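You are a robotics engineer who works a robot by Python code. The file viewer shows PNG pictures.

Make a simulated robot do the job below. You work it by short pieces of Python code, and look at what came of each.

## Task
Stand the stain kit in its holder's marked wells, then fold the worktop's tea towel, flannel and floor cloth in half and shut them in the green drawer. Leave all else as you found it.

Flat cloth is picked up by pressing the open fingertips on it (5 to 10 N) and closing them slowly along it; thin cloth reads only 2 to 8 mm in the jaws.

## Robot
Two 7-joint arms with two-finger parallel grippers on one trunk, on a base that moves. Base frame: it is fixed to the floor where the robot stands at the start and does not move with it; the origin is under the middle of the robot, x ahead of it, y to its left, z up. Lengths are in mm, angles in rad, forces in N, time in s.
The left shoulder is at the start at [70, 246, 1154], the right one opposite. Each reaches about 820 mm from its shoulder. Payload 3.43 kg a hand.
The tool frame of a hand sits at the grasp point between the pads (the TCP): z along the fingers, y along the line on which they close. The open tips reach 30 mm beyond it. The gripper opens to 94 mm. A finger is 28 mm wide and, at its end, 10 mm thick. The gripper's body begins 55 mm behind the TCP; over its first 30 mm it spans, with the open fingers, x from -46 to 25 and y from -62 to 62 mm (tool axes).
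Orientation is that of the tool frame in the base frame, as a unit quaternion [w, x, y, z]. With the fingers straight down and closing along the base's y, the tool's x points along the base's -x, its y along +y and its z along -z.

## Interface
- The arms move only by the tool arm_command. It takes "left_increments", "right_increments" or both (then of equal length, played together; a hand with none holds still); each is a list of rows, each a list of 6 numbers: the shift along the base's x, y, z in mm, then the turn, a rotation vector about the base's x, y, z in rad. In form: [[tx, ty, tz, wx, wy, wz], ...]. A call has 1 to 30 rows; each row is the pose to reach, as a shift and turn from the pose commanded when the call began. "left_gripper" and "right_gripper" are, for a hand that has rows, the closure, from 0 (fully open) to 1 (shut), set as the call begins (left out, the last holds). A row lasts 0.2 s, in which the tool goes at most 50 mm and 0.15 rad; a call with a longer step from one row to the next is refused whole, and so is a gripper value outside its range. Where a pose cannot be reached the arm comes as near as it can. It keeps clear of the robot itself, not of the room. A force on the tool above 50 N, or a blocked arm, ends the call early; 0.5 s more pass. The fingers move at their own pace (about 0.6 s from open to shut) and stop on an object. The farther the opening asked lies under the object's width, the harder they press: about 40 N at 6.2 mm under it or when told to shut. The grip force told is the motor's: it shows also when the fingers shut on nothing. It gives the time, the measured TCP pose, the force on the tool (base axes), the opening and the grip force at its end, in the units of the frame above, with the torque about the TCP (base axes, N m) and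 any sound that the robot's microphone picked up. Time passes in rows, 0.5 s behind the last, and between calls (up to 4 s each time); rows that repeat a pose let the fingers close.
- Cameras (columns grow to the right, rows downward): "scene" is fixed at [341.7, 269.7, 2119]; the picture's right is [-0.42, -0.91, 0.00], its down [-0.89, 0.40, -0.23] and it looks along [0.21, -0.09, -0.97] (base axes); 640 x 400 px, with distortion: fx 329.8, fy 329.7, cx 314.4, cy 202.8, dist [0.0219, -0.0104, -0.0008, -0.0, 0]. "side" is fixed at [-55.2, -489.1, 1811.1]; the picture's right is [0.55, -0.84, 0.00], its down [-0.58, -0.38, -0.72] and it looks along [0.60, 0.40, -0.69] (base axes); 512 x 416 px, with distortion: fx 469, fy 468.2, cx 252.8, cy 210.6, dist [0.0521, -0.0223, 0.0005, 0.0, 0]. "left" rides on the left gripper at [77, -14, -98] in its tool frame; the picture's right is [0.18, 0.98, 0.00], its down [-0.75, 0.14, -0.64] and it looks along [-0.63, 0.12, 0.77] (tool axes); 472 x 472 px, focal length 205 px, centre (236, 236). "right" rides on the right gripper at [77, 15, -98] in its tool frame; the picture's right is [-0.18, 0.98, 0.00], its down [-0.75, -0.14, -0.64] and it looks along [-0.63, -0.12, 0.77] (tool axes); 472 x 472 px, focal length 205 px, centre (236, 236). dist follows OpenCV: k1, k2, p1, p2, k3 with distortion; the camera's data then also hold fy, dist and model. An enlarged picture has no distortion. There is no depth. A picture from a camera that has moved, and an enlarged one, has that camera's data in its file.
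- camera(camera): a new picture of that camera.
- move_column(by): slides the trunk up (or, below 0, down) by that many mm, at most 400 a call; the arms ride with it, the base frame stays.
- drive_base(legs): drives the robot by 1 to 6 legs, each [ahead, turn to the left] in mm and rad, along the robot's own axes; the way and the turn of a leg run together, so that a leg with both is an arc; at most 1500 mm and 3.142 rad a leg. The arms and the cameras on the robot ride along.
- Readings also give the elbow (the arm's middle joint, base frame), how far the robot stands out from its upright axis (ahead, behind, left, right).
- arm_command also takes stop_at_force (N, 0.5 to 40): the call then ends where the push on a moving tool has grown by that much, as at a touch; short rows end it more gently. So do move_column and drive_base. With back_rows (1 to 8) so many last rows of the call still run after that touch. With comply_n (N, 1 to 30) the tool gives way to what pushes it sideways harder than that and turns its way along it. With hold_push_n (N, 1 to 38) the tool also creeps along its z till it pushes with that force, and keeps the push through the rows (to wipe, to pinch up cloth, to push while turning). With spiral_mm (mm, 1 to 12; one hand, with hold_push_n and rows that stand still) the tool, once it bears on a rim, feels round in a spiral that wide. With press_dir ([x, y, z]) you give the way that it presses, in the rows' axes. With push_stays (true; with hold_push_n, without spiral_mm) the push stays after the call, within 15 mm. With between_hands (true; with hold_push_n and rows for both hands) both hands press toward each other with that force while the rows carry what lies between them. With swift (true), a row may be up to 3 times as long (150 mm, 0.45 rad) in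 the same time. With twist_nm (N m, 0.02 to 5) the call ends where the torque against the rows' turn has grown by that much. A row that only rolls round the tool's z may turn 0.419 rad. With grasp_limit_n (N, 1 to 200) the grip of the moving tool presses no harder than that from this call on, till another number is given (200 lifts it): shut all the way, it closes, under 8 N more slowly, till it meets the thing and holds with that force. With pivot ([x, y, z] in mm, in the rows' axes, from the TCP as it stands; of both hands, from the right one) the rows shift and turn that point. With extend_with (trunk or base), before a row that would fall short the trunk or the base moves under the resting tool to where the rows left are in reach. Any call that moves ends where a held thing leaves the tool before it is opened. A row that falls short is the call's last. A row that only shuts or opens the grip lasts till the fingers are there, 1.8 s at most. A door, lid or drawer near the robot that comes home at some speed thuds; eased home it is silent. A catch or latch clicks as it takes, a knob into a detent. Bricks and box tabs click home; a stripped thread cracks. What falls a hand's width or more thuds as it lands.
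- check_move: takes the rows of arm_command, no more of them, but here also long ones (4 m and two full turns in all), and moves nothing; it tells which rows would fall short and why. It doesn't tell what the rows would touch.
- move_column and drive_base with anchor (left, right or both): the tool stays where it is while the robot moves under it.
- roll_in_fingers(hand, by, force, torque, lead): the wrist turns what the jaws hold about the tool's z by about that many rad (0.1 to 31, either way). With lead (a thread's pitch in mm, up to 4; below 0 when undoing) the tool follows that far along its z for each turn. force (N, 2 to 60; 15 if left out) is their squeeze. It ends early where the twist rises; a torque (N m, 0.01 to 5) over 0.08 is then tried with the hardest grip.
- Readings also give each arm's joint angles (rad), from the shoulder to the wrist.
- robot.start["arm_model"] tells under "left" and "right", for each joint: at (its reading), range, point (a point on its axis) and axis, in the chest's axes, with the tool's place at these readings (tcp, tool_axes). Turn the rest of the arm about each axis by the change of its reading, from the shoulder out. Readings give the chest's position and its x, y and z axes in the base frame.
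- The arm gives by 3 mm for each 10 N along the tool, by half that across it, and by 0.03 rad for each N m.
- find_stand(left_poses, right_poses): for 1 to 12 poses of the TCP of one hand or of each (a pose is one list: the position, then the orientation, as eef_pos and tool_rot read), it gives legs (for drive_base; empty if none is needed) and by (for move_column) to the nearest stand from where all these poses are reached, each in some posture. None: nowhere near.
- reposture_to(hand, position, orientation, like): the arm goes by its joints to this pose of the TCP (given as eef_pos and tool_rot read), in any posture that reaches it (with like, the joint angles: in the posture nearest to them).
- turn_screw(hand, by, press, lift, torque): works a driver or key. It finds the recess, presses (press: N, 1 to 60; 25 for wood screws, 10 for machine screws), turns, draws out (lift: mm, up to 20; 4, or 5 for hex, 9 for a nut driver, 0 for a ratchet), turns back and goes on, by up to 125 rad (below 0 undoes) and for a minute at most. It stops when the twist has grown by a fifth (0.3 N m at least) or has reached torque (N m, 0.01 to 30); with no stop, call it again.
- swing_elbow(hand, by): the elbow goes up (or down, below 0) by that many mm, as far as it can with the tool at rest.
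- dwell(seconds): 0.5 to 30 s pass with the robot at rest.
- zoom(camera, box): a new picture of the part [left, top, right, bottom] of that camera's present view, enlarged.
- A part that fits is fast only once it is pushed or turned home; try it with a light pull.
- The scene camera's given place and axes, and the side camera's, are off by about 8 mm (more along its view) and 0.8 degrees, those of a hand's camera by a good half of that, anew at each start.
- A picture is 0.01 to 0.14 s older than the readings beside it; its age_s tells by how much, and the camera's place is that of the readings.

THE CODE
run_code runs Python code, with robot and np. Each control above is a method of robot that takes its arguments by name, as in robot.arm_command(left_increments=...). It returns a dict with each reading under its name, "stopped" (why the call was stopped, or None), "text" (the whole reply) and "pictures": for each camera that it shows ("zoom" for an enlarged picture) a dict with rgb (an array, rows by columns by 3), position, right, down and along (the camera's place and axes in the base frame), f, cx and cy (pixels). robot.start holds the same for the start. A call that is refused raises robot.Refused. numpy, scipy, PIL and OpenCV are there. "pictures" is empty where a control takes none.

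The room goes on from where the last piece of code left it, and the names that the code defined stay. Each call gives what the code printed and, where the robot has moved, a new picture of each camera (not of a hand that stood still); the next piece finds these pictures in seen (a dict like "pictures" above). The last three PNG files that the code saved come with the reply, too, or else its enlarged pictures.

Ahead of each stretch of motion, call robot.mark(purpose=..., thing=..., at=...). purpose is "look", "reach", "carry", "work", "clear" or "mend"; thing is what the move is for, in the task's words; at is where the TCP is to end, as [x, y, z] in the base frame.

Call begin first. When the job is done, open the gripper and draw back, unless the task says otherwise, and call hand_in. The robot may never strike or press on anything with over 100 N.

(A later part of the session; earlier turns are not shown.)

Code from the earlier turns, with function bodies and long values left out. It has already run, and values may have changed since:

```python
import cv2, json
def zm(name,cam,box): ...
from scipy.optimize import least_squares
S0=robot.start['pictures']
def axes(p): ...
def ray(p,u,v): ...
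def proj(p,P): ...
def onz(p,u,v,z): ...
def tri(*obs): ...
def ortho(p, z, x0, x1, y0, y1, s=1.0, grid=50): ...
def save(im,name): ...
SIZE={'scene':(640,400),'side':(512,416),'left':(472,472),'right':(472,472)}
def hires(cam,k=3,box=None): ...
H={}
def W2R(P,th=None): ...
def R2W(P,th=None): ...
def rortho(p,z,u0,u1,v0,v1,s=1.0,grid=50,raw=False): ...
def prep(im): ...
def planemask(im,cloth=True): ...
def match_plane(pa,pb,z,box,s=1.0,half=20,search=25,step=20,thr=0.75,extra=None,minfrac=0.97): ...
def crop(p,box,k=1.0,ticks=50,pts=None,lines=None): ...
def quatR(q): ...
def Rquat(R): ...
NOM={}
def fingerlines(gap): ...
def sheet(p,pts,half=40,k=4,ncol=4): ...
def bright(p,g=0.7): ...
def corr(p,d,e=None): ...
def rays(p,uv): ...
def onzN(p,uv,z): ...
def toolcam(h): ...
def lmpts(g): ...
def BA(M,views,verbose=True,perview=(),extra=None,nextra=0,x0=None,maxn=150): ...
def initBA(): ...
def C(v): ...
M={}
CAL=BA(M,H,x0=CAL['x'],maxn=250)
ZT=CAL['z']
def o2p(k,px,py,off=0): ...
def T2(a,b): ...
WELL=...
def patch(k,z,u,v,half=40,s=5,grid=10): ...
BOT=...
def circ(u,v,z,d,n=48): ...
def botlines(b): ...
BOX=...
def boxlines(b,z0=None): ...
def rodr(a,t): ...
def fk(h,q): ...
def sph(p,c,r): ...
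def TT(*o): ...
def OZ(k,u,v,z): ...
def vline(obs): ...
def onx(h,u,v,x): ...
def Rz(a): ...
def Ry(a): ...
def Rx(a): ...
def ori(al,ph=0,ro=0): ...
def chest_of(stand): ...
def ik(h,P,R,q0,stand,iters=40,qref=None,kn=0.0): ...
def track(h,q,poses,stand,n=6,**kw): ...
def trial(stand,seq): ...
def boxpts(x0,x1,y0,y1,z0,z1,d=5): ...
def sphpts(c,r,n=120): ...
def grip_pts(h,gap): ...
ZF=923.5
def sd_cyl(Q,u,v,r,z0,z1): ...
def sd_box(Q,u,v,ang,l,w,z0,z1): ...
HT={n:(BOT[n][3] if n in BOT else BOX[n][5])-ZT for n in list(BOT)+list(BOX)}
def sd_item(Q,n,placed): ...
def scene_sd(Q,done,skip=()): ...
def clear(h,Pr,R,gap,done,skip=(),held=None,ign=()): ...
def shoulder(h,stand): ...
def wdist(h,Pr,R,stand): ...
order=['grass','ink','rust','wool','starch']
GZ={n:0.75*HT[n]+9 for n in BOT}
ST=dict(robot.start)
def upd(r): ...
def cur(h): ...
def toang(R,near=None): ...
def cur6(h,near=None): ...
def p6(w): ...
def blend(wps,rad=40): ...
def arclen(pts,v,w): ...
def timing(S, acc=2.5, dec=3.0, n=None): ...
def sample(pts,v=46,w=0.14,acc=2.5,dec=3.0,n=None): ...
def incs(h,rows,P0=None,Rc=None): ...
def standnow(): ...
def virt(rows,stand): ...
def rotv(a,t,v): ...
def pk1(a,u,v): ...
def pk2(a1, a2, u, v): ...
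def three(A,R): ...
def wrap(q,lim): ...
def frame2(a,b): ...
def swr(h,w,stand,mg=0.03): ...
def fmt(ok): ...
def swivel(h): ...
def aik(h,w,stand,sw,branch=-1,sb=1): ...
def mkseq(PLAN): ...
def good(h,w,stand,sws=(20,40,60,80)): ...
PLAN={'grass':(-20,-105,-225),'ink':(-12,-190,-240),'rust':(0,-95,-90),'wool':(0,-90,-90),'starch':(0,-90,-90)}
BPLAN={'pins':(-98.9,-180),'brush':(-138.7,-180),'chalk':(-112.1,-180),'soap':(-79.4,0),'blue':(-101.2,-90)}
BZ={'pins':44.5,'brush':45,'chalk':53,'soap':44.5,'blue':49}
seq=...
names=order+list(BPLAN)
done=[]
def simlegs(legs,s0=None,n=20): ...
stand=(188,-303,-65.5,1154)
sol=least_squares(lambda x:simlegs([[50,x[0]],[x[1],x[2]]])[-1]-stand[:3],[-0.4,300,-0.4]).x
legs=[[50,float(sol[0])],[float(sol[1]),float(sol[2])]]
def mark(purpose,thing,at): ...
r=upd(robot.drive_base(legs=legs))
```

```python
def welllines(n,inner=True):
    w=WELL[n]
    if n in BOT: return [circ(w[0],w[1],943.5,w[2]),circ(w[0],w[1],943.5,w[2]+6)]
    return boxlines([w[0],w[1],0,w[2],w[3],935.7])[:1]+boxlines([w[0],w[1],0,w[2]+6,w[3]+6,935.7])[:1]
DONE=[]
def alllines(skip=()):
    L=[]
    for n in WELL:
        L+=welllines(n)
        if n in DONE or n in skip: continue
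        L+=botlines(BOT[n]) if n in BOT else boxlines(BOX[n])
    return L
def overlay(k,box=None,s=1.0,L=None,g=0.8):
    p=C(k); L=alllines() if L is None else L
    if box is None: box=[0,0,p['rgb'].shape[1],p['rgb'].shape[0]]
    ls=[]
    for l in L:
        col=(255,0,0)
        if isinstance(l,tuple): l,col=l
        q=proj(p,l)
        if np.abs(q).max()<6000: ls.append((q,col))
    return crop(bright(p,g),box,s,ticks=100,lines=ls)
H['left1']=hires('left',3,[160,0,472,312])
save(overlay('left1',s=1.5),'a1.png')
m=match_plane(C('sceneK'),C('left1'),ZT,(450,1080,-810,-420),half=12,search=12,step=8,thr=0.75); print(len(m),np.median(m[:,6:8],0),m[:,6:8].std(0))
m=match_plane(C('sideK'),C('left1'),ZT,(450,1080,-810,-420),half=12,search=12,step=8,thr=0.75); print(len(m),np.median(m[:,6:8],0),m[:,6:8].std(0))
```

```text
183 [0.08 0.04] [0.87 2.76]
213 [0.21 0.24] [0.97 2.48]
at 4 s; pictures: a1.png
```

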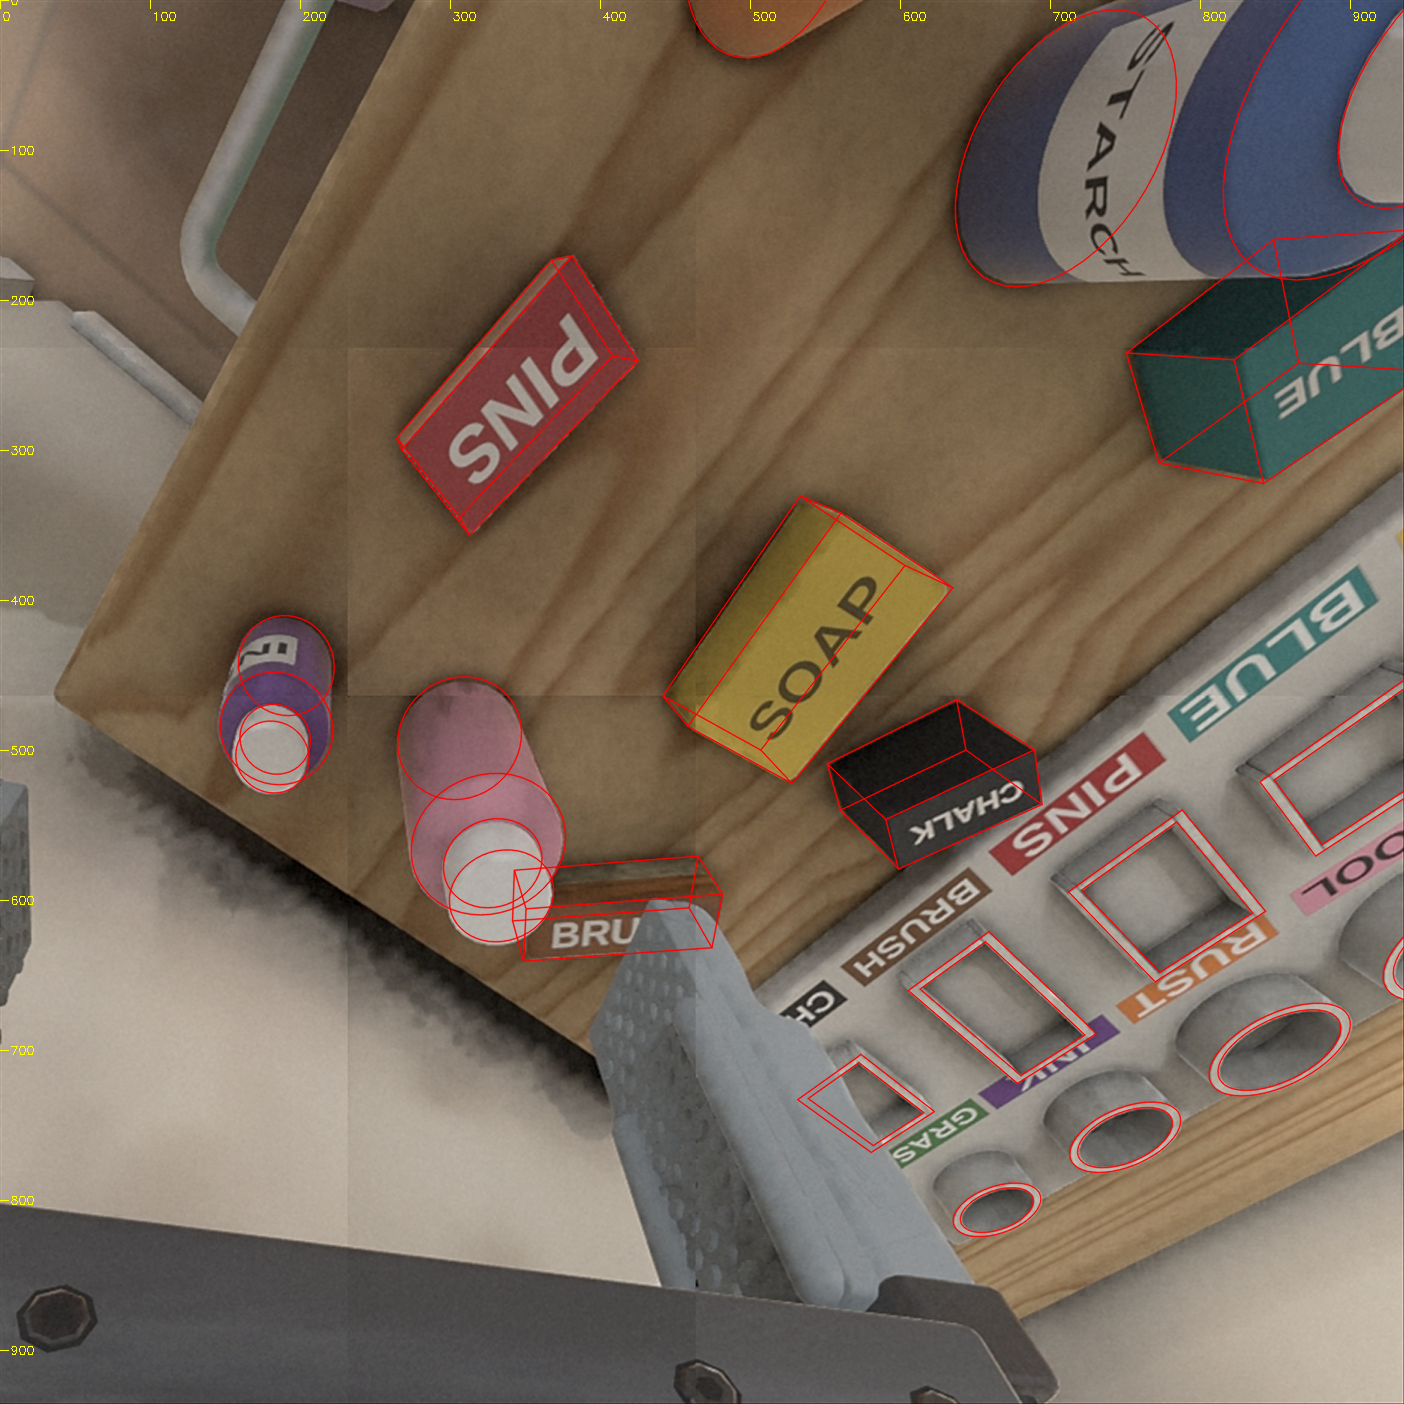

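```python
def clo(gap): return float(np.clip(1-gap/94,0,1))
def plan(h,wps,rad=40,v=46,w=0.14,acc=2.5,dec=3.0,n=None):
    c=cur6(h,near=p6(wps[0])[3] if len(wps[0])>3 else None)
    if h in LASTAL: c=cur6(h,near=LASTAL[h])
    return sample(blend([c]+list(wps),rad),v,w,acc,dec,n)
LASTAL={}
def pathclear(h,rows,gap,skip=(),held=None,ign=()):
    out=[clear(h,r[:3],ori(*r[3:]),gap,DONE,skip,held,ign) for r in rows]
    i=int(np.argmin([o[0] for o in out])); return out[i],i,len(rows)
def brief(h):
    print('%s t=%.1f pose'%(h,ST['t']),cur6(h,LASTAL.get(h)).round(1),'F',W2R(np.array(ST[h+'_force'],float)).round(1),'T',np.array(ST[h+'_wrist_torque']),'gap',ST[h+'_finger_gap'],'grip',ST[h+'_grasp_force'],'sw %.0f'%swivel(h),'q',np.array(ST[h+'_joint angles']).round(2),'zc',ST['chest position'][2],'stopped',ST['stopped'])
KNOWN=set(robot.start.keys())
def extra_info(r):
    for l in r['text'].split('\n'):
        if l.split(':')[0] not in KNOWN: print('  >>',l)
def go(h,rows,gap=None,check=True,pre=0,post=0,**kw):
    rows=np.array([p6(r) for r in rows]).reshape(-1,6)
    inc=[[0.]*6]*pre+incs(h,rows)
    inc+= [inc[-1]]*post
    assert len(inc)<=30,len(inc)
    if check and len(rows):
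        t=robot.check_move(**{h+'_increments':inc})['text']
        if 'every row is in reach' not in t: raise Exception(t)
    a={h+'_increments':inc}
    if gap is not None: a[h+'_gripper']=clo(gap)
    r=upd(robot.arm_command(**a,**kw))
    if len(rows): LASTAL[h]=rows[-1][3]
    brief(h); extra_info(r); return r
n='grass'; ph,a1,a2=PLAN[n]; u,v=BOT[n][:2]; zg=ZT+GZ[n]
rows=plan('left',[(u-5,v,zg+125,a1,ph),(u,v,zg,a1,ph)],rad=70,dec=4)
print(pathclear('left',rows,40,[n]),pathclear('left',rows,40))
mark('reach','GRASS bottle',rows[-1])
r=go('left',rows,gap=40)
```

```text
((8.9, 'rust'), 10, 11) ((6.1, 'grass'), 8, 11)
left t=6.8 pose [ 534.4 -505.1  969.4 -105.   -20.     0. ] F [0.7 0.3 0.3] T [-0.08  0.06  0.06] gap 40.0 grip 0.1 sw 54 q [ 2.46  0.77  0.64  2.29 -0.59 -1.63  0.86] zc 1153.0 stopped None
  >> left joints allow a turn about the tool's z of: [4.712, -3.316]
at 7 s; pictures: scene, left, side
```

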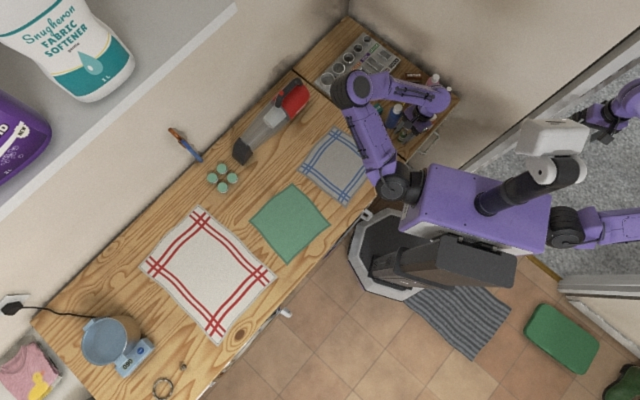

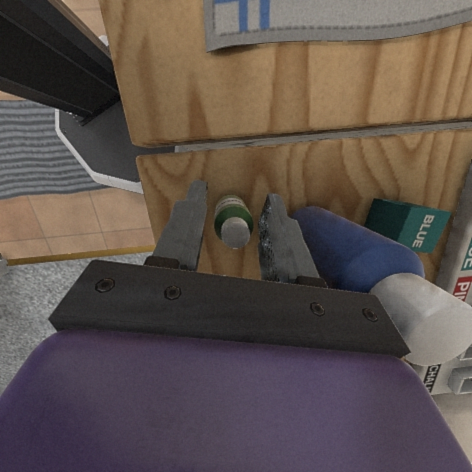

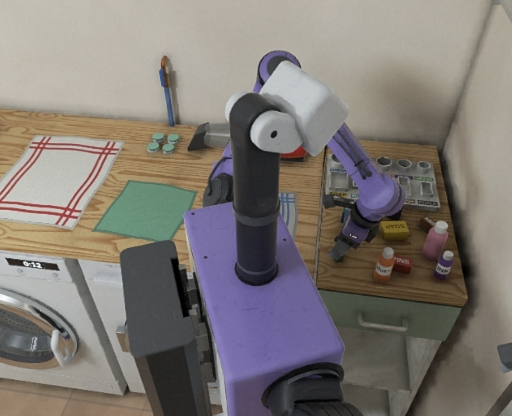

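```python
def toolpose(p,h):
    R=axes(p).T@NOM[h][1]; return np.array(p['position'])-R@NOM[h][0],R
def snap(name,h,box=(150,120,330,300),k=None):
    if k is None: H[name]=dict(robot.zoom(camera=h,box=list(box))['pictures']['zoom'],cam=h)
    else: H[name]=hires(h,k,list(box))
    P,R=toolpose(H[name],h); return W2R(P),R
def flines(P,R,gap): return [(l@R.T+R2W(P),(0,255,255)) for l in fingerlines(gap)[:4]]
r=robot.camera(camera='left'); print(r.keys())
P,R=snap('g1','left',(155,130,315,290),6); print(P,toang(R))
save(overlay('g1',L=botlines(BOT['grass'])+flines(P,R,40)),'a1.png')
H['left2']=hires('left',3,[90,0,400,260])
m=match_plane(C('sceneK'),C('left2'),ZT,(450,800,-650,-380),s=2,half=8,search=5,step=6,thr=0.7); print(len(m),np.median(m[:,6:8],0),m[:,6:8].std(0))
m=match_plane(C('left0'),C('left2'),ZT,(450,800,-650,-380),s=2,half=8,search=5,step=6,thr=0.7); print(len(m),np.median(m[:,6:8],0),m[:,6:8].std(0))
```

```text
dict_keys(['stopped', 'text', 'taken', 'pictures'])
[ 534.72 -504.34  969.39] [-105.    -20.08    0.11]
307 [-0.5   1.03] [0.32 0.64]
236 [-0.62  0.96] [0.25 0.77]
at 7 s; pictures: a1.png
```

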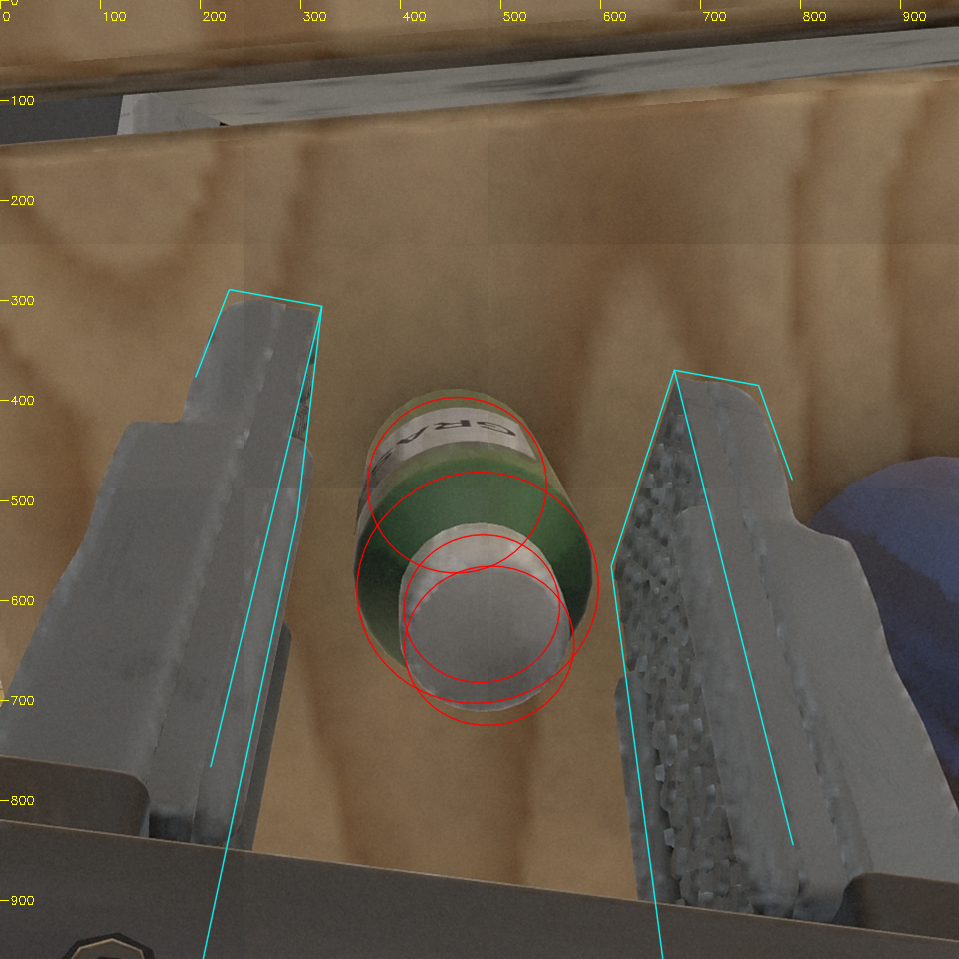

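```python
def shut(h,lim=15,gap=0):
    r=upd(robot.arm_command(**{h+'_increments':[[0.]*6],h+'_gripper':clo(gap)},grasp_limit_n=lim)); brief(h); extra_info(r); return r
def itempts(n):
    if n in BOT:
        u,v,d,zt,dc=BOT[n]; return W2R(np.vstack([circ(u,v,z,d,16) for z in np.linspace(ZT,ZT+0.78*HT[n],5)]))
    b=BOX[n]; return boxpts(-b[3]/2,b[3]/2,-b[4]/2,b[4]/2,0,HT[n],8)@Rz(np.radians(b[2])).T+[b[0],b[1],ZT]
def heldpts(n,h='left'):
    P,R=cur(h); return R2W(itempts(n)-P)@R
shut('left')
assert 20<ST['left_finger_gap']<29
n='grass'; held=heldpts(n); U,V=WELL[n][:2]; zh=ZF+GZ[n]+20+8
rows=plan('left',[(u,v,zg+150,a1-5,ph),(U-60,V+35,zh+95,a2+15,ph),(U,V,zh+35,a2,ph),(U,V,zh,a2,ph)],rad=[45,80,25])
print(rows.round(0)); print([clear('left',r[:3],ori(*r[3:]),26,DONE,[n],held) for r in rows])
```

```text
left t=8.6 pose [ 534.6 -505.4  969.1 -105.   -20.     0. ] F [0.6 0.6 1. ] T [-0.1   0.05  0.06] gap 24.7 grip 11.6 sw 54 q [ 2.46  0.77  0.64  2.29 -0.59 -1.63  0.86] zc 1153.0 stopped None
  >> left_mean force: [0.42, 0.69, 0.62]
  >> right_mean force: [0.28, 0.18, -0.07]
  >> left joints allow a turn about the tool's z of: [4.712, -3.316]
[[ 535. -505.  978. -105.  -20.    0.]
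 [ 535. -506. 1005. -106.  -20.    0.]
 [ 535. -506. 1048. -108.  -20.    0.]
 [ 538. -508. 1093. -110.  -20.    0.]
 [ 559. -521. 1116. -117.  -20.    0.]
 [ 583. -537. 1117. -125.  -20.    0.]
 [ 607. -552. 1116. -133.  -20.    0.]
 [ 632. -568. 1115. -141.  -20.    0.]
 [ 656. -583. 1114. -149.  -20.    0.]
 [ 680. -598. 1113. -157.  -20.    0.]
 [ 705. -614. 1113. -165.  -20.    0.]
 [ 729. -629. 1112. -172.  -20.    0.]
 [ 753. -645. 1111. -180.  -20.    0.]
 [ 778. -660. 1110. -188.  -20.    0.]
 [ 802. -676. 1108. -196.  -20.    0.]
 [ 828. -692. 1103. -204.  -20.    0.]
 [ 854. -708. 1093. -212.  -20.    0.]
 [ 883. -725. 1070. -219.  -20.    0.]
 [ 903. -737. 1042. -224.  -20.    0.]
 [ 906. -739. 1020. -225.  -20.    0.]
 [ 906. -739. 1012. -225.  -20.    0.]]
[(9.2, 'table'), (19.5, 'rust'), (19.7, 'rust'), (39.1, 'rust'), (30.3, 'starch'), (23.9, 'starch'), (23.0, 'starch'), (27.0, 'starch'), (48.1, 'starch'), (74.0, 'starch'), (98.6, 'chalk'), (97.7, 'chalk'), (98.7, 'chalk'), (107.0, 'chalk'), (99.3, 'wall'), (85.6, 'wall'), (72.3, 'wall'), (58.8, 'wall'), (36.9, 'wgrass'), (15.0, 'wgrass'), (7.6, 'wgrass')]
at 9 s; pictures: scene, left, side
```

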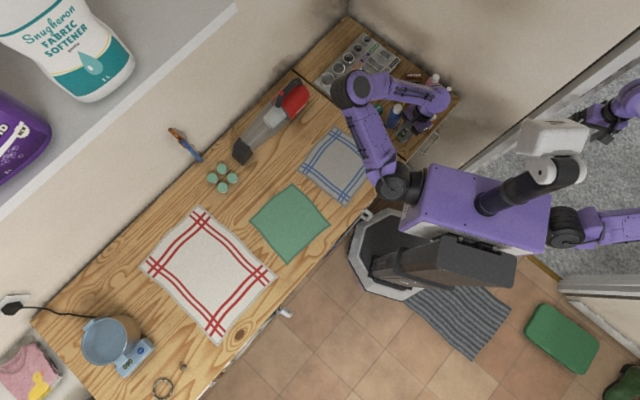

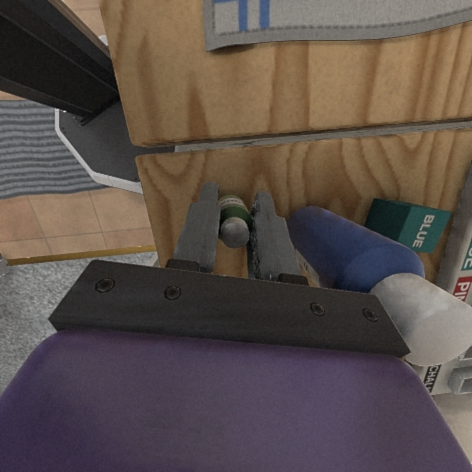

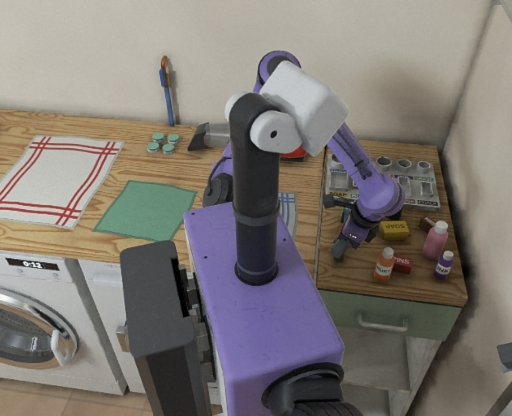

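```python
P,R=snap('g2','left',(195,170,275,250)); GR={'grass':(P,R)}
mark('carry','GRASS bottle',[U,V,ZF+GZ[n]])
r=go('left',rows)
P2,R2=snap('g3','left',(185,155,285,255),6); print(P2,toang(R2))
def moved(lines,P,R,P2,R2): return [(l-R2W(P))@R@R2.T+R2W(P2) for l in lines]
save(np.hstack([overlay('g3',L=welllines(n)+[(l,(0,255,255)) for l in moved(botlines(BOT[n]),P,R,P2,R2)],s=1.3),overlay('g3',L=[],s=1.3)]),'a1.png')
```

```text
left t=13.4 pose [ 906.4 -738.1 1012.8 -225.   -19.9   -0. ] F [ 0.6 -0.5  1.2] T [0.03 0.19 0.  ] gap 24.7 grip 11.8 sw 84 q [ 1.71  0.74  1.4   0.78 -1.14 -1.51 -2.3 ] zc 1152.9 stopped None
  >> left joints allow a turn about the tool's z of: [0.698, -5.411]
[ 907.2  -738.46 1012.79] [134.97 -19.98  -0.13]
at 13 s; pictures: scene, left, side, a1.png
```

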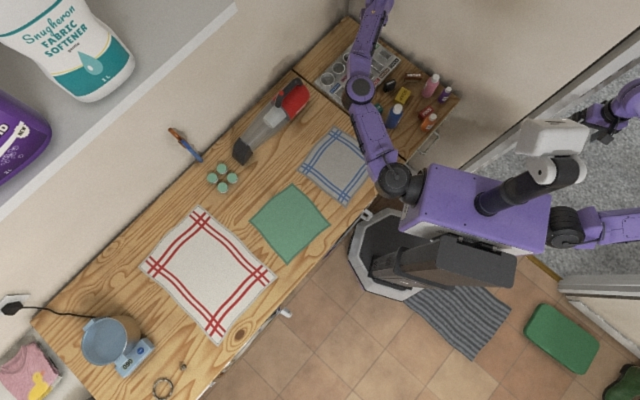

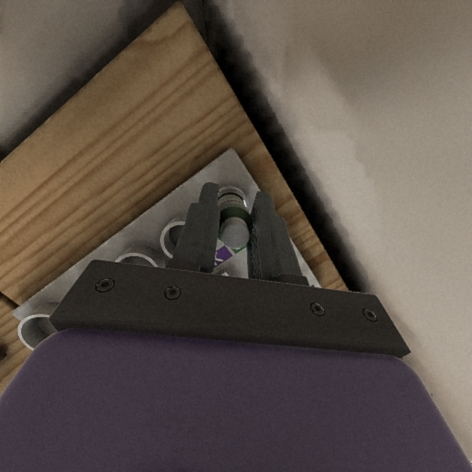

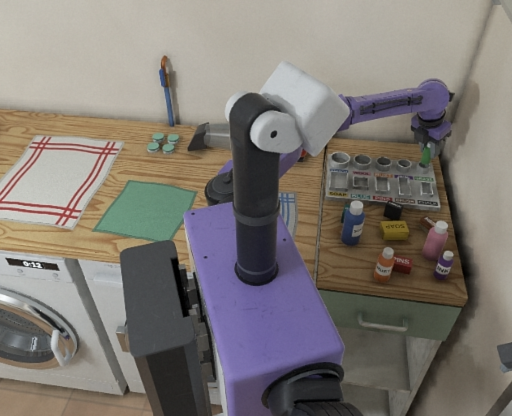

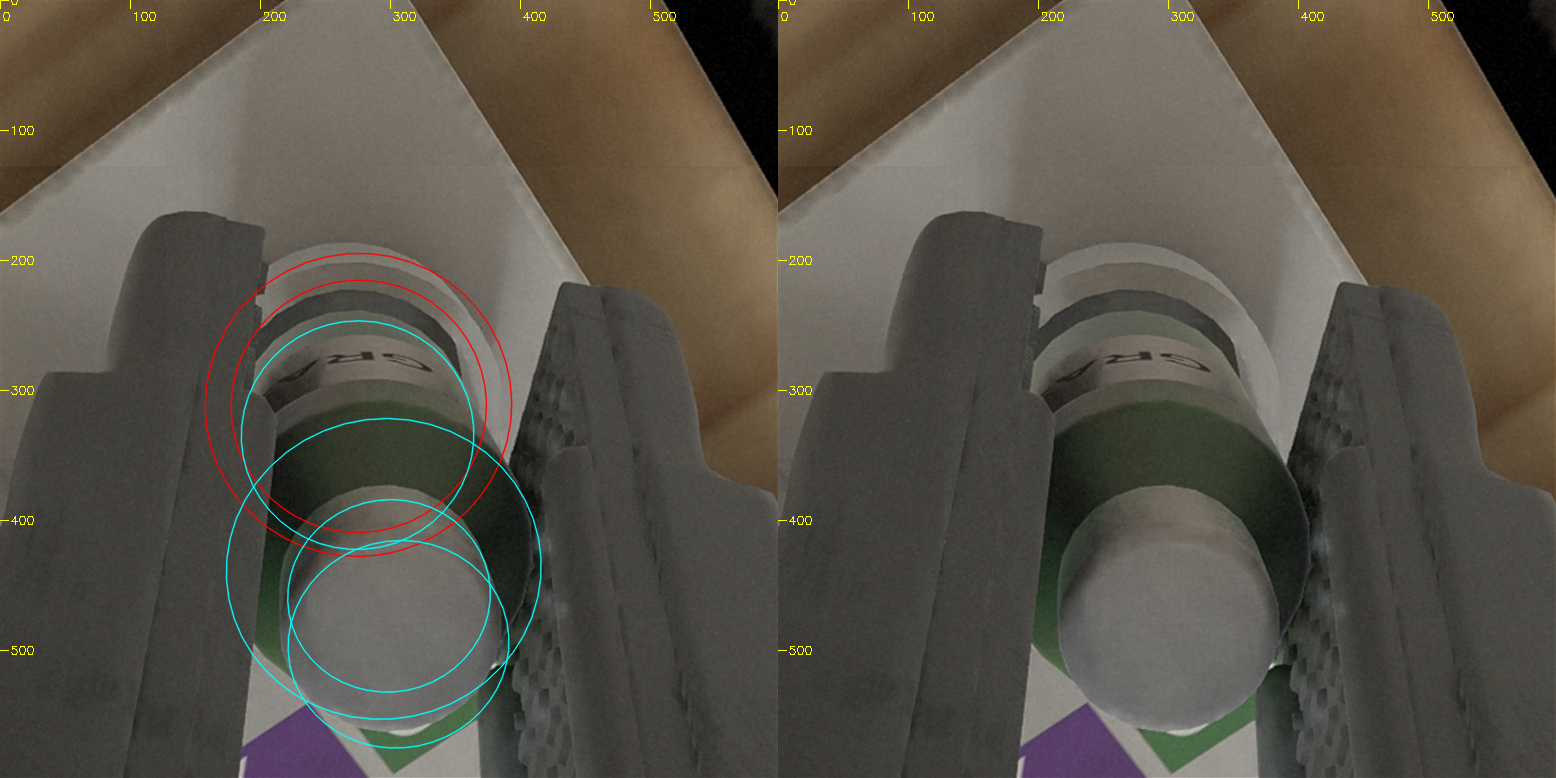

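```python
H['left3']=hires('left',3,[0,0,312,312])
def addview(k,refs,box,s=1.5,half=9,search=4,step=7,thr=0.75):
    for a in refs:
        m=match_plane(C(a),C(k),ZT,box,s=s,half=half,search=search,step=step,thr=thr)
        if len(m)>8:
            d=m[:,6:8]-np.median(m[:,6:8],0); m=m[np.linalg.norm(d,axis=1)<2.5]; M[a,k]=m
            print(a,k,len(m),np.median(m[:,6:8],0))
addview('left1',['sceneK','sideK'],(450,1080,-810,-420))
addview('left2',['scene0','side0'],(450,800,-650,-380))
addview('left3',['sceneK','sideK'],(900,1080,-810,-420),thr=0.7)
addview('sideK',['sceneK'],(450,1080,-810,-420))
VW={k:H[k] for k in ['scene0','side0','left0','right0','sceneK','sideK','left1','left2','left3']}
CAL0=CAL
CAL1=BA(M,VW,x0=CAL['x'],perview=['left0','right0','left1','left2','left3'],maxn=200)
```

```text
sceneK left1 445 [ 0.05 -0.06]
sideK left1 458 [0.15 0.06]
scene0 left2 247 [-0.65  0.99]
side0 left2 9 [-0.78  1.05]
sceneK left3 242 [0.21 0.51]
sideK left3 194 [0.37 0.84]
sceneK sideK 647 [-0.12 -0.14]
scene [  2.33   2.15  14.38  -2.11 -10.69  -9.04] +- [0.87 1.03 1.23 0.75 0.6  0.61]
side [-0.96  6.44  5.51  4.71 -4.62  6.07] +- [0.75 0.58 0.98 0.32 0.57 0.45]
left [ 0.48  0.51  3.47  7.94  4.31 -6.24] +- [0.12 0.29 0.61 0.84 0.76 0.53]
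right [-2.59 -4.29 11.25  7.54  5.34  1.83] +- [0.12 0.29 0.58 1.05 0.83 0.59]
z 908.12 +- 0.68 g [ 13.42  23.68  39.    21.37 -63.12  23.15  46.73 -73.05  22.95  46.92 -54.49  29.74  47.2 ]
left0 [-0.21  0.08  0.03  0.03  0.02  0.28]
right0 [-0.08  0.35 -0.09 -0.61  1.1  -0.43]
left1 [-0.1   0.13 -0.03 -0.11  0.06  0.37]
left2 [ 0.49 -0.35  0.19 -0.36 -0.7  -0.16]
left3 [-0.05 -0.17  0.   -0.38 -0.05  0.71]
('scene0', 'side0') 200 median err mm 0.22
('scene0', 'left0') 200 median err mm 0.18
('scene0', 'right0') 198 median err mm 0.27
('side0', 'left0') 200 median err mm 0.17
('side0', 'right0') 158 median err mm 0.4
('sceneK', 'left1') 200 median err mm 0.27
('sideK', 'left1') 200 median err mm 0.2
('scene0', 'left2') 200 median err mm 0.23
('side0', 'left2') 9 median err mm 0.12
('sceneK', 'left3') 200 median err mm 0.19
('sideK', 'left3') 194 median err mm 0.16
('sceneK', 'sideK') 200 median err mm 0.24
('lm', 'left') rms px 0.48
('lm', 'right') rms px 0.6
at 13 s; pictures: 149_zoom.png, 150_zoom.png, 151_zoom.png
```

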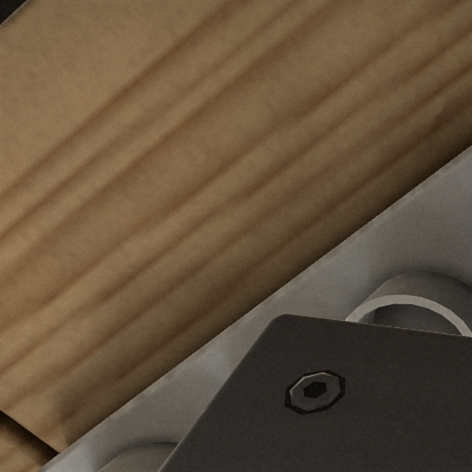

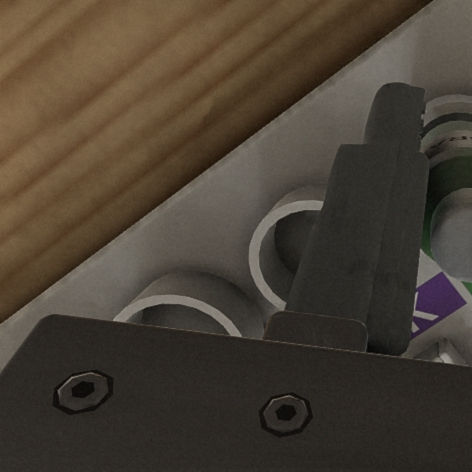

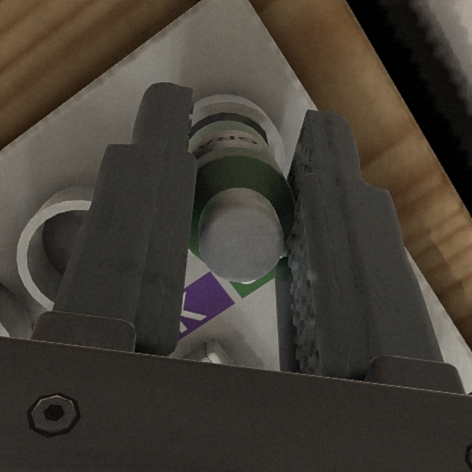

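```python
from scipy.ndimage import map_coordinates
def densify(L,step=1.0):
    P=[];T=[]
    for l in L:
        if isinstance(l,tuple): l=l[0]
        for a,b in zip(l[:-1],l[1:]):
            d=np.linalg.norm(b-a); k=max(1,int(round(d/step)))
            for s in (np.arange(k)+0.5)/k: P.append(a+(b-a)*s); T.append((b-a)/d)
    return np.array(P),np.array(T)
def efit(k,L,rng=3.0,st=0.25,sig=1.5,yaws=(0,),cen=None):
    p=C(k); im=np.log(cv2.GaussianBlur(p['rgb'].astype(np.float32),(0,0),sig)+12)
    gx=cv2.Sobel(im,cv2.CV_32F,1,0,ksize=3)/8; gy=cv2.Sobel(im,cv2.CV_32F,0,1,ksize=3)/8
    P0,T0=densify(L); best=(-1,); ds=np.arange(-rng,rng+1e-6,st)
    for yw in yaws:
        P,T=P0,T0
        if yw: Q=Rz(np.radians(yw)); c=P0.mean(0) if cen is None else cen; P=(P0-c)@Q.T+c; T=T0@Q.T
        t=proj(p,P+T*0.2)-proj(p,P); t/=np.linalg.norm(t,axis=1,keepdims=True)+1e-9; nx,ny=-t[:,1:2],t[:,0:1]
        uv0=proj(p,P); Ju=proj(p,P+R2W([1.,0,0]))-uv0; Jv=proj(p,P+R2W([0,1.,0]))-uv0
        for du in ds:
            for dv in ds:
                uv=(uv0+Ju*du+Jv*dv).astype(np.float32)
                a=cv2.remap(gx,uv[:,0:1],uv[:,1:2],cv2.INTER_LINEAR)[:,0]; b=cv2.remap(gy,uv[:,0:1],uv[:,1:2],cv2.INTER_LINEAR)[:,0]
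                gn=np.linalg.norm(a*nx+b*ny,axis=1); gt=np.linalg.norm(b*nx-a*ny,axis=1)
                s=np.sqrt(np.maximum(gn-2*gt,0)).mean()
                if s>best[0]: best=(s,du,dv,yw)
    return np.array(best[1:]),best[0]
def shiftL(L,d,cen=None):
    out=[]; 
    if len(d)>2 and d[2]:
        c=densify(L)[0].mean(0) if cen is None else cen; L=[(l-c)@Rz(np.radians(d[2])).T+c for l in L]
    return [l+R2W([d[0],d[1],0]) for l in L]
def bottle_edges(n,P,R,P2,R2,p):
    u,v,d,zt,dc=BOT[n]; h=HT[n]
    c=lambda z:(R2W([u,v,z])-R2W(P))@R@R2.T+R2W(P2)
    cb,cs,cc,ct=c(ZT+1.5),c(ZT+0.75*h),c(ZT+0.84*h),c(zt-0.7)
    e=(p['position']-cb)*[1,1,0]; dist=np.linalg.norm(e); e/=dist; f=np.cross([0,0,1],e)
    def arc(cn,dd,a0,a1): a=np.radians(np.linspace(a0,a1,25)); return cn+dd/2*(np.outer(np.cos(a),e)+np.outer(np.sin(a),f))
    t=np.degrees(np.arccos(min(1,d/2/dist)))
    return [arc(cb,d-0.6,-t,t),arc(cc,dc,-80,80),arc(ct,dc,90,270)]+[np.array([arc(cb,d,a,a)[0],arc(cs,d,a,a)[0]]) for a in(-t,t)],W2R(cb)
def align(n,k,P2,R2,show=True,s=1.0,box=None):
    P,R=GR[n]
    if n in BOT: Lb,cb=bottle_edges(n,P,R,P2,R2,C(k)); yaws=(0,); yaw0=0
    else:
        Lb=moved(boxlines(BOX[n]),P,R,P2,R2); cb=W2R(densify(Lb)[0].mean(0)); yaws=np.arange(-3,3.1,1.0)
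        yaw0=(BOX[n][2]+toang(R2)[0]-toang(R)[0]+45)%90-45
    Lw=welllines(n)
    dw,sw=efit(k,Lw); db,sb=efit(k,Lb,yaws=yaws)
    d=np.array(WELL[n][:2])+dw[:2]-cb[:2]-db[:2]
    print(k,'well',dw[:2],'%.3f'%sw,'item',db,'%.3f'%sb,'-> move',d.round(1),'yaw',round(-(yaw0+db[2]),1))
    return d,overlay(k,box,s,L=shiftL(Lw,dw)+[(l,(0,255,255)) for l in shiftL(Lb,db)],g=0.7)
def around(cam,Pr,half):
    uv=proj(corr(S0[cam],CAL['D'][cam]),R2W(Pr))[0]; W_,H_=SIZE[cam]
    return [float(uv[0]-half*W_/H_),float(uv[1]-half),float(uv[0]+half*W_/H_),float(uv[1]+half)]
def fsnap(name,cam,Pr,half=35):
    H[name]=dict(robot.zoom(camera=cam,box=around(cam,Pr,half))['pictures']['zoom'],cam=cam)
def hcat(ims):
    hh=max(i.shape[0] for i in ims); return np.hstack([np.pad(i,((0,hh-i.shape[0]),(0,0),(0,0))) for i in ims])
fsnap('s3','side',[U,V,975])
d1,i1=align('grass','g3',P2,R2,s=1.3); d2,i2=align('grass','s3',P2,R2,s=1.8,box=[100,0,420,416])
save(hcat([i1,i2]),'a1.png')
```

```text
g3 well [-0.5   1.25] 0.118 item [ 1.25 -0.25  0.  ] 0.211 -> move [-1.2  0.4] yaw -0.0
s3 well [0.5 0. ] 0.210 item [ 2.25 -1.    0.  ] 0.173 -> move [-1.2 -0.1] yaw -0.0
at 13 s; pictures: a1.png
```

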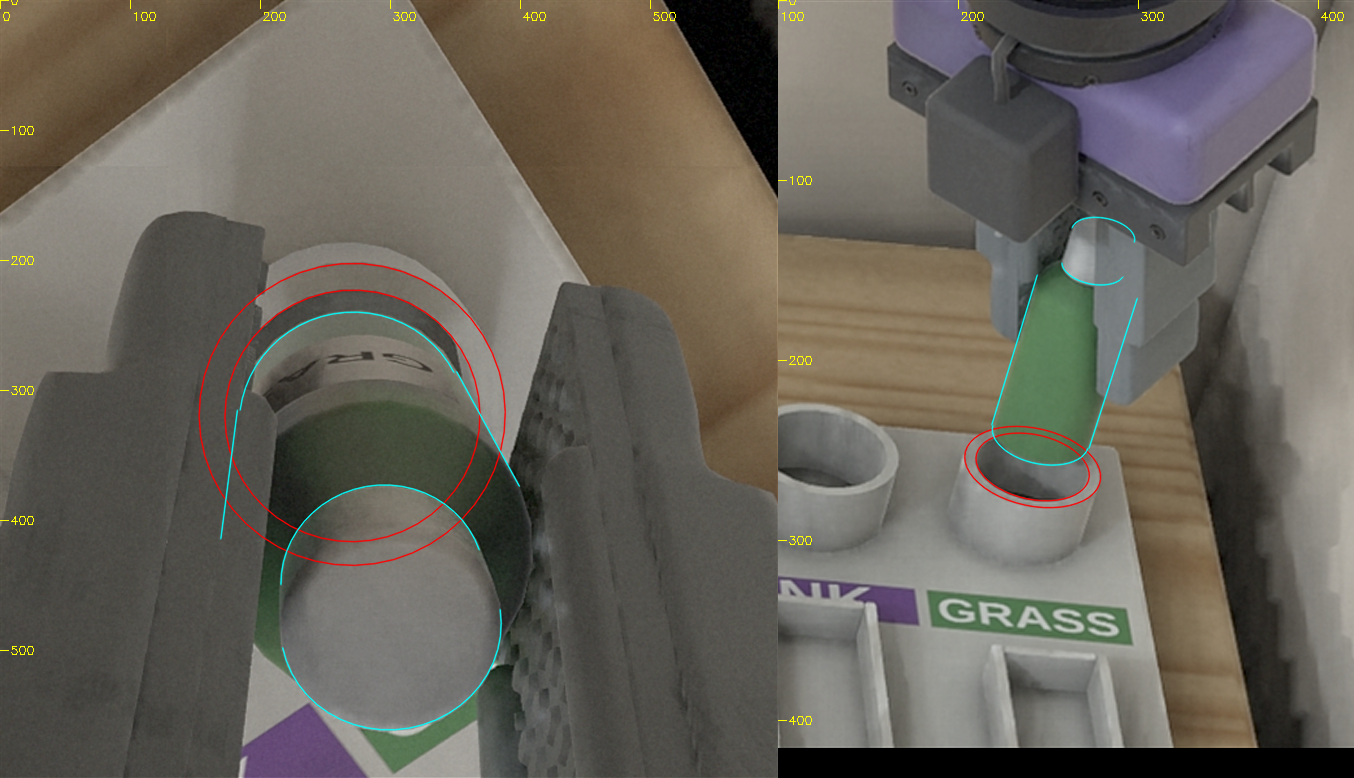

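```python
def insert(n,d,dyaw=0,extra=1.0,h='left'):
    c=cur6(h,LASTAL[h]); zt=GR[n][0][2]+(ZF-ZT)-extra
    a=c+[d[0],d[1],0,dyaw,0,0]
    zs=np.linspace(c[2]-3,zt,max(3,int((c[2]-zt)/5)))
    rows=[np.r_[a[:2],z,a[3:]] for z in zs]
    r=go(h,rows,stop_at_force=5); print('above seat by',round(cur(h)[0][2]-zt-extra,1)); return r
r=insert('grass',[-1.2,0.2])
```

```text
left t=15.2 pose [ 904.9 -738.4  985.1 -224.9  -19.9   -0.1] F [ 0.6 -0.5  4.3] T [0.02 0.2  0.02] gap 24.7 grip 11.7 sw 82 q [ 1.67  0.75  1.38  0.8  -1.16 -1.44 -2.31] zc 1153.0 stopped None
  >> left joints allow a turn about the tool's z of: [0.698, -5.411]
above seat by 0.4
at 15 s; pictures: scene, left, side
```

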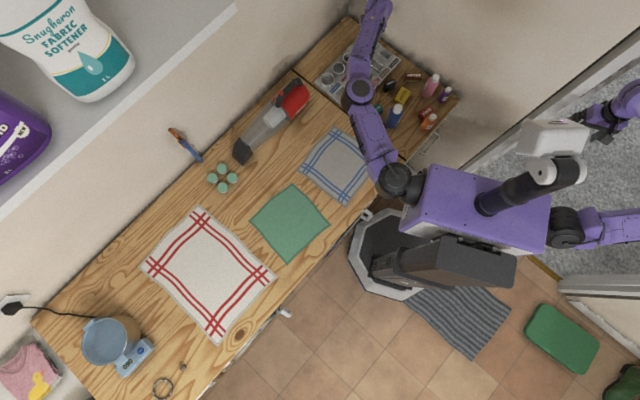

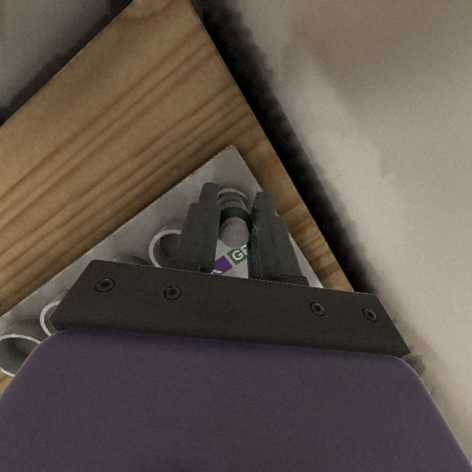

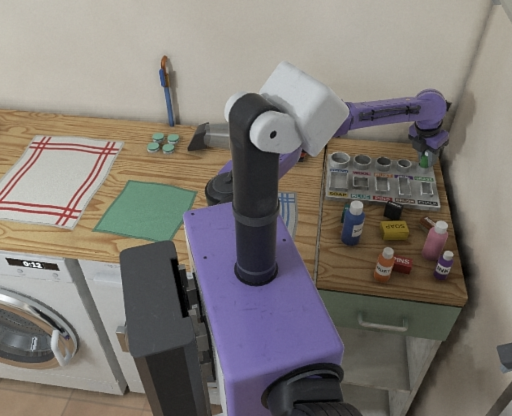

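```python
def release(h,gap):
    r=upd(robot.arm_command(**{h+'_increments':[[0.]*6],h+'_gripper':clo(gap)})); brief(h); return r
DONE.append('grass')
n='ink'; ph,a1,a2=PLAN[n]; u,v=BOT[n][:2]; zg=ZT+GZ[n]
c=cur6('left',LASTAL['left'])
rows=plan('left',[(c[0],c[1],c[2]+85,c[3],c[4]),(u,v+5,zg+125,a1,ph),(u,v,zg,a1,ph)],rad=[40,55],dec=4)
print([clear('left',r[:3],ori(*r[3:]),45,DONE,[]) for r in rows])
print(clear('left',c[:3],ori(*c[3:]),45,DONE,[]))
```

```text
[(9.0, 'grass'), (13.3, 'grass'), (36.2, 'grass'), (44.5, 'wall'), (42.6, 'wall'), (40.1, 'wall'), (38.1, 'wall'), (36.4, 'wall'), (35.1, 'wall'), (34.3, 'wall'), (33.7, 'wall'), (30.6, 'wool'), (13.3, 'ink'), (6.1, 'ink'), (6.8, 'ink'), (7.0, 'ink')]
(9.0, 'grass')
at 15 s; pictures: none, as the robot has not moved
```

```python
mark('clear','GRASS bottle',c[:3]+[0,0,60]); release('left',45)
mark('reach','INK bottle',rows[-1]); go('left',rows)
def precheck(n,gap):
    P,R=snap('pre','left',(165,130,305,270),6)
    L=bottle_edges(n,P,R,P,R,C('pre'))[0] if n in BOT else boxlines(BOX[n])
    d,s=efit('pre',L,yaws=(0,) if n in BOT else np.arange(-3,3.1,1))
    cen=np.array((BOT[n] if n in BOT else BOX[n])[:2])+d[:2]
    off=R2W(np.r_[cen-P[:2],0])@R; print('item shift',d,'score %.3f'%s,'offset in tool x,y',off[:2].round(1))
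    save(overlay('pre',L=shiftL(L,d)+flines(P,R,gap),g=0.7),'a1.png'); return off
precheck(n,45)
```

```text
left t=15.8 pose [ 905.  -738.5  983.6 -224.9  -19.9   -0.1] F [ 0.6 -0.6  1.5] T [0.04 0.19 0.  ] gap 44.8 grip 0.1 sw 82 q [ 1.67  0.75  1.38  0.81 -1.16 -1.44 -2.31] zc 1152.8 stopped None
left t=19.3 pose [ 521.2 -743.4  976.3 -190.1  -11.9    0.2] F [ 0.7 -0.2  1.3] T [-0.06  0.15  0.  ] gap 44.8 grip 0.1 sw 67 q [ 1.92  0.45  1.16  1.61 -0.93 -1.69 -0.58] zc 1153.5 stopped None
  >> left joints allow a turn about the tool's z of: [2.618, -4.363]
item shift [-1.    0.25  0.  ] score 0.352 offset in tool x,y [-2.   0.5]
at 19 s; pictures: scene, left, side, a1.png
```

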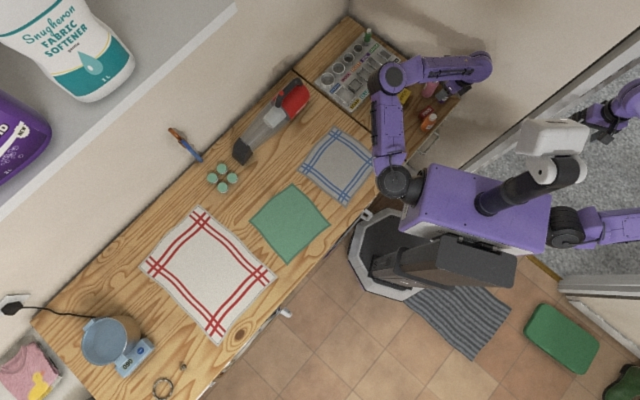

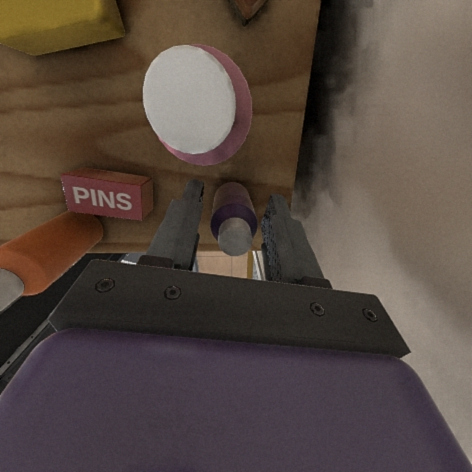

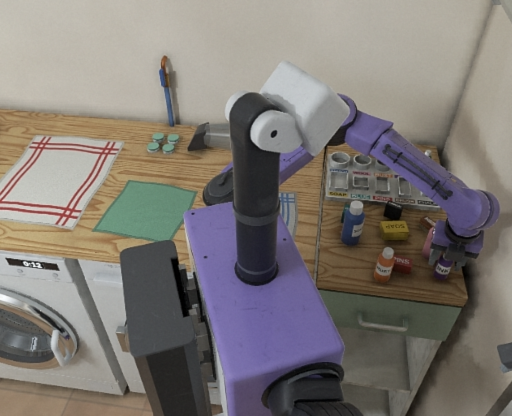

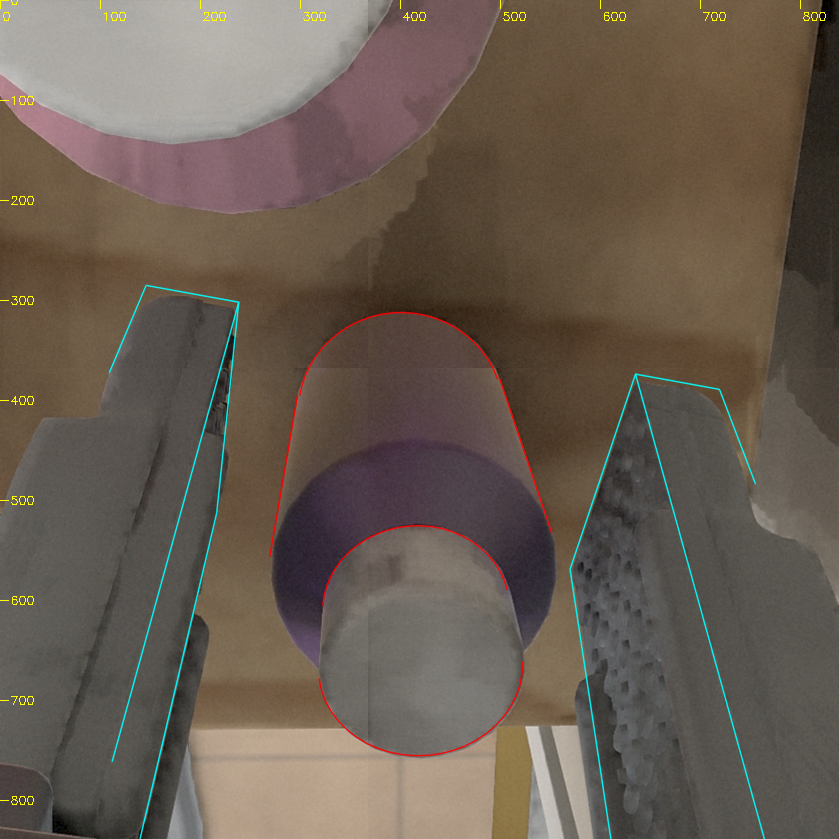

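```python
def grab(n,width,lim=15):
    shut('left',lim); g=ST['left_finger_gap']; assert width-5<g<width+2,g
    GR[n]=snap('g2','left',(195,170,275,250)); return heldpts(n)
def hoverxy(n,off,a2):
    o=W2R(ori(a2,0)@np.array([off[0]+0.7,0,0])); return WELL[n][0]-o[0],WELL[n][1]-o[1]
def run(h,rows,gap,n,held=None,minc=3,**kw):
    cl=[clear(h,r[:3],ori(*r[3:]),gap,DONE,[n] if held is not None else [],held) for r in rows]
    print('clearances',' '.join('%d'%c[0] for c in cl),min(cl))
    assert min(cl)[0]>=minc
    return go(h,rows,**kw)
def look(n):
    P2,R2=snap('g3','left',(175,135,295,265),6); fsnap('s3','side',[*WELL[n][:2],975 if n in BOT else 955])
    d1,i1=align(n,'g3',P2,R2,s=1.1); d2,i2=align(n,'s3',P2,R2,s=2,box=[80,0,440,416])
    save(hcat([i1,i2]),'a1.png'); return d1,d2
held=grab(n,31); U,V=hoverxy(n,(-2,0),a2); zh=GR[n][0][2]+(ZF-ZT)+28
rows=plan('left',[(u,v,zg+145,a1,ph),(U-70,V-5,zh+75,a2+8,ph),(U,V,zh+35,a2,ph),(U,V,zh,a2,ph)],rad=[35,80,25])
mark('carry','INK bottle',[U,V,zh-28]); run('left',rows,31,n,held); look(n)
```

```text
left t=21.1 pose [ 520.8 -743.7  976.  -190.1  -11.9    0.2] F [ 0.7 -0.4  1.5] T [0.   0.1  0.02] gap 29.3 grip 12.1 sw 67 q [ 1.92  0.45  1.16  1.61 -0.93 -1.69 -0.58] zc 1153.5 stopped None
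  >> left_mean force: [0.7, -0.03, 1.16]
  >> right_mean force: [0.28, -0.13, -0.64]
  >> left joints allow a turn about the tool's z of: [2.618, -4.363]
clearances 9 16 26 29 32 28 49 62 68 71 71 40 26 15 7 (7.9, 'wink')
left t=24.6 pose [ 907.2 -683.5 1019.7 -239.7  -12.3   -0.1] F [ 0.5 -0.6  0.5] T [0.05 0.13 0.02] gap 29.2 grip 11.8 sw 89 q [ 1.71  0.88  1.49  0.89 -1.01 -1.72 -2.52] zc 1153.8 stopped None
  >> left joints allow a turn about the tool's z of: [0.524, -5.76]
g3 well [-0.5  1.5] 0.088 item [-0.5   1.25  0.  ] 0.229 -> move [-1.8  1. ] yaw -0.0
s3 well [ 1.  -0.5] 0.179 item [0.75 0.   0.  ] 0.173 -> move [-1.5  0.3] yaw -0.0
at 25 s; pictures: scene, left, side, a1.png
```

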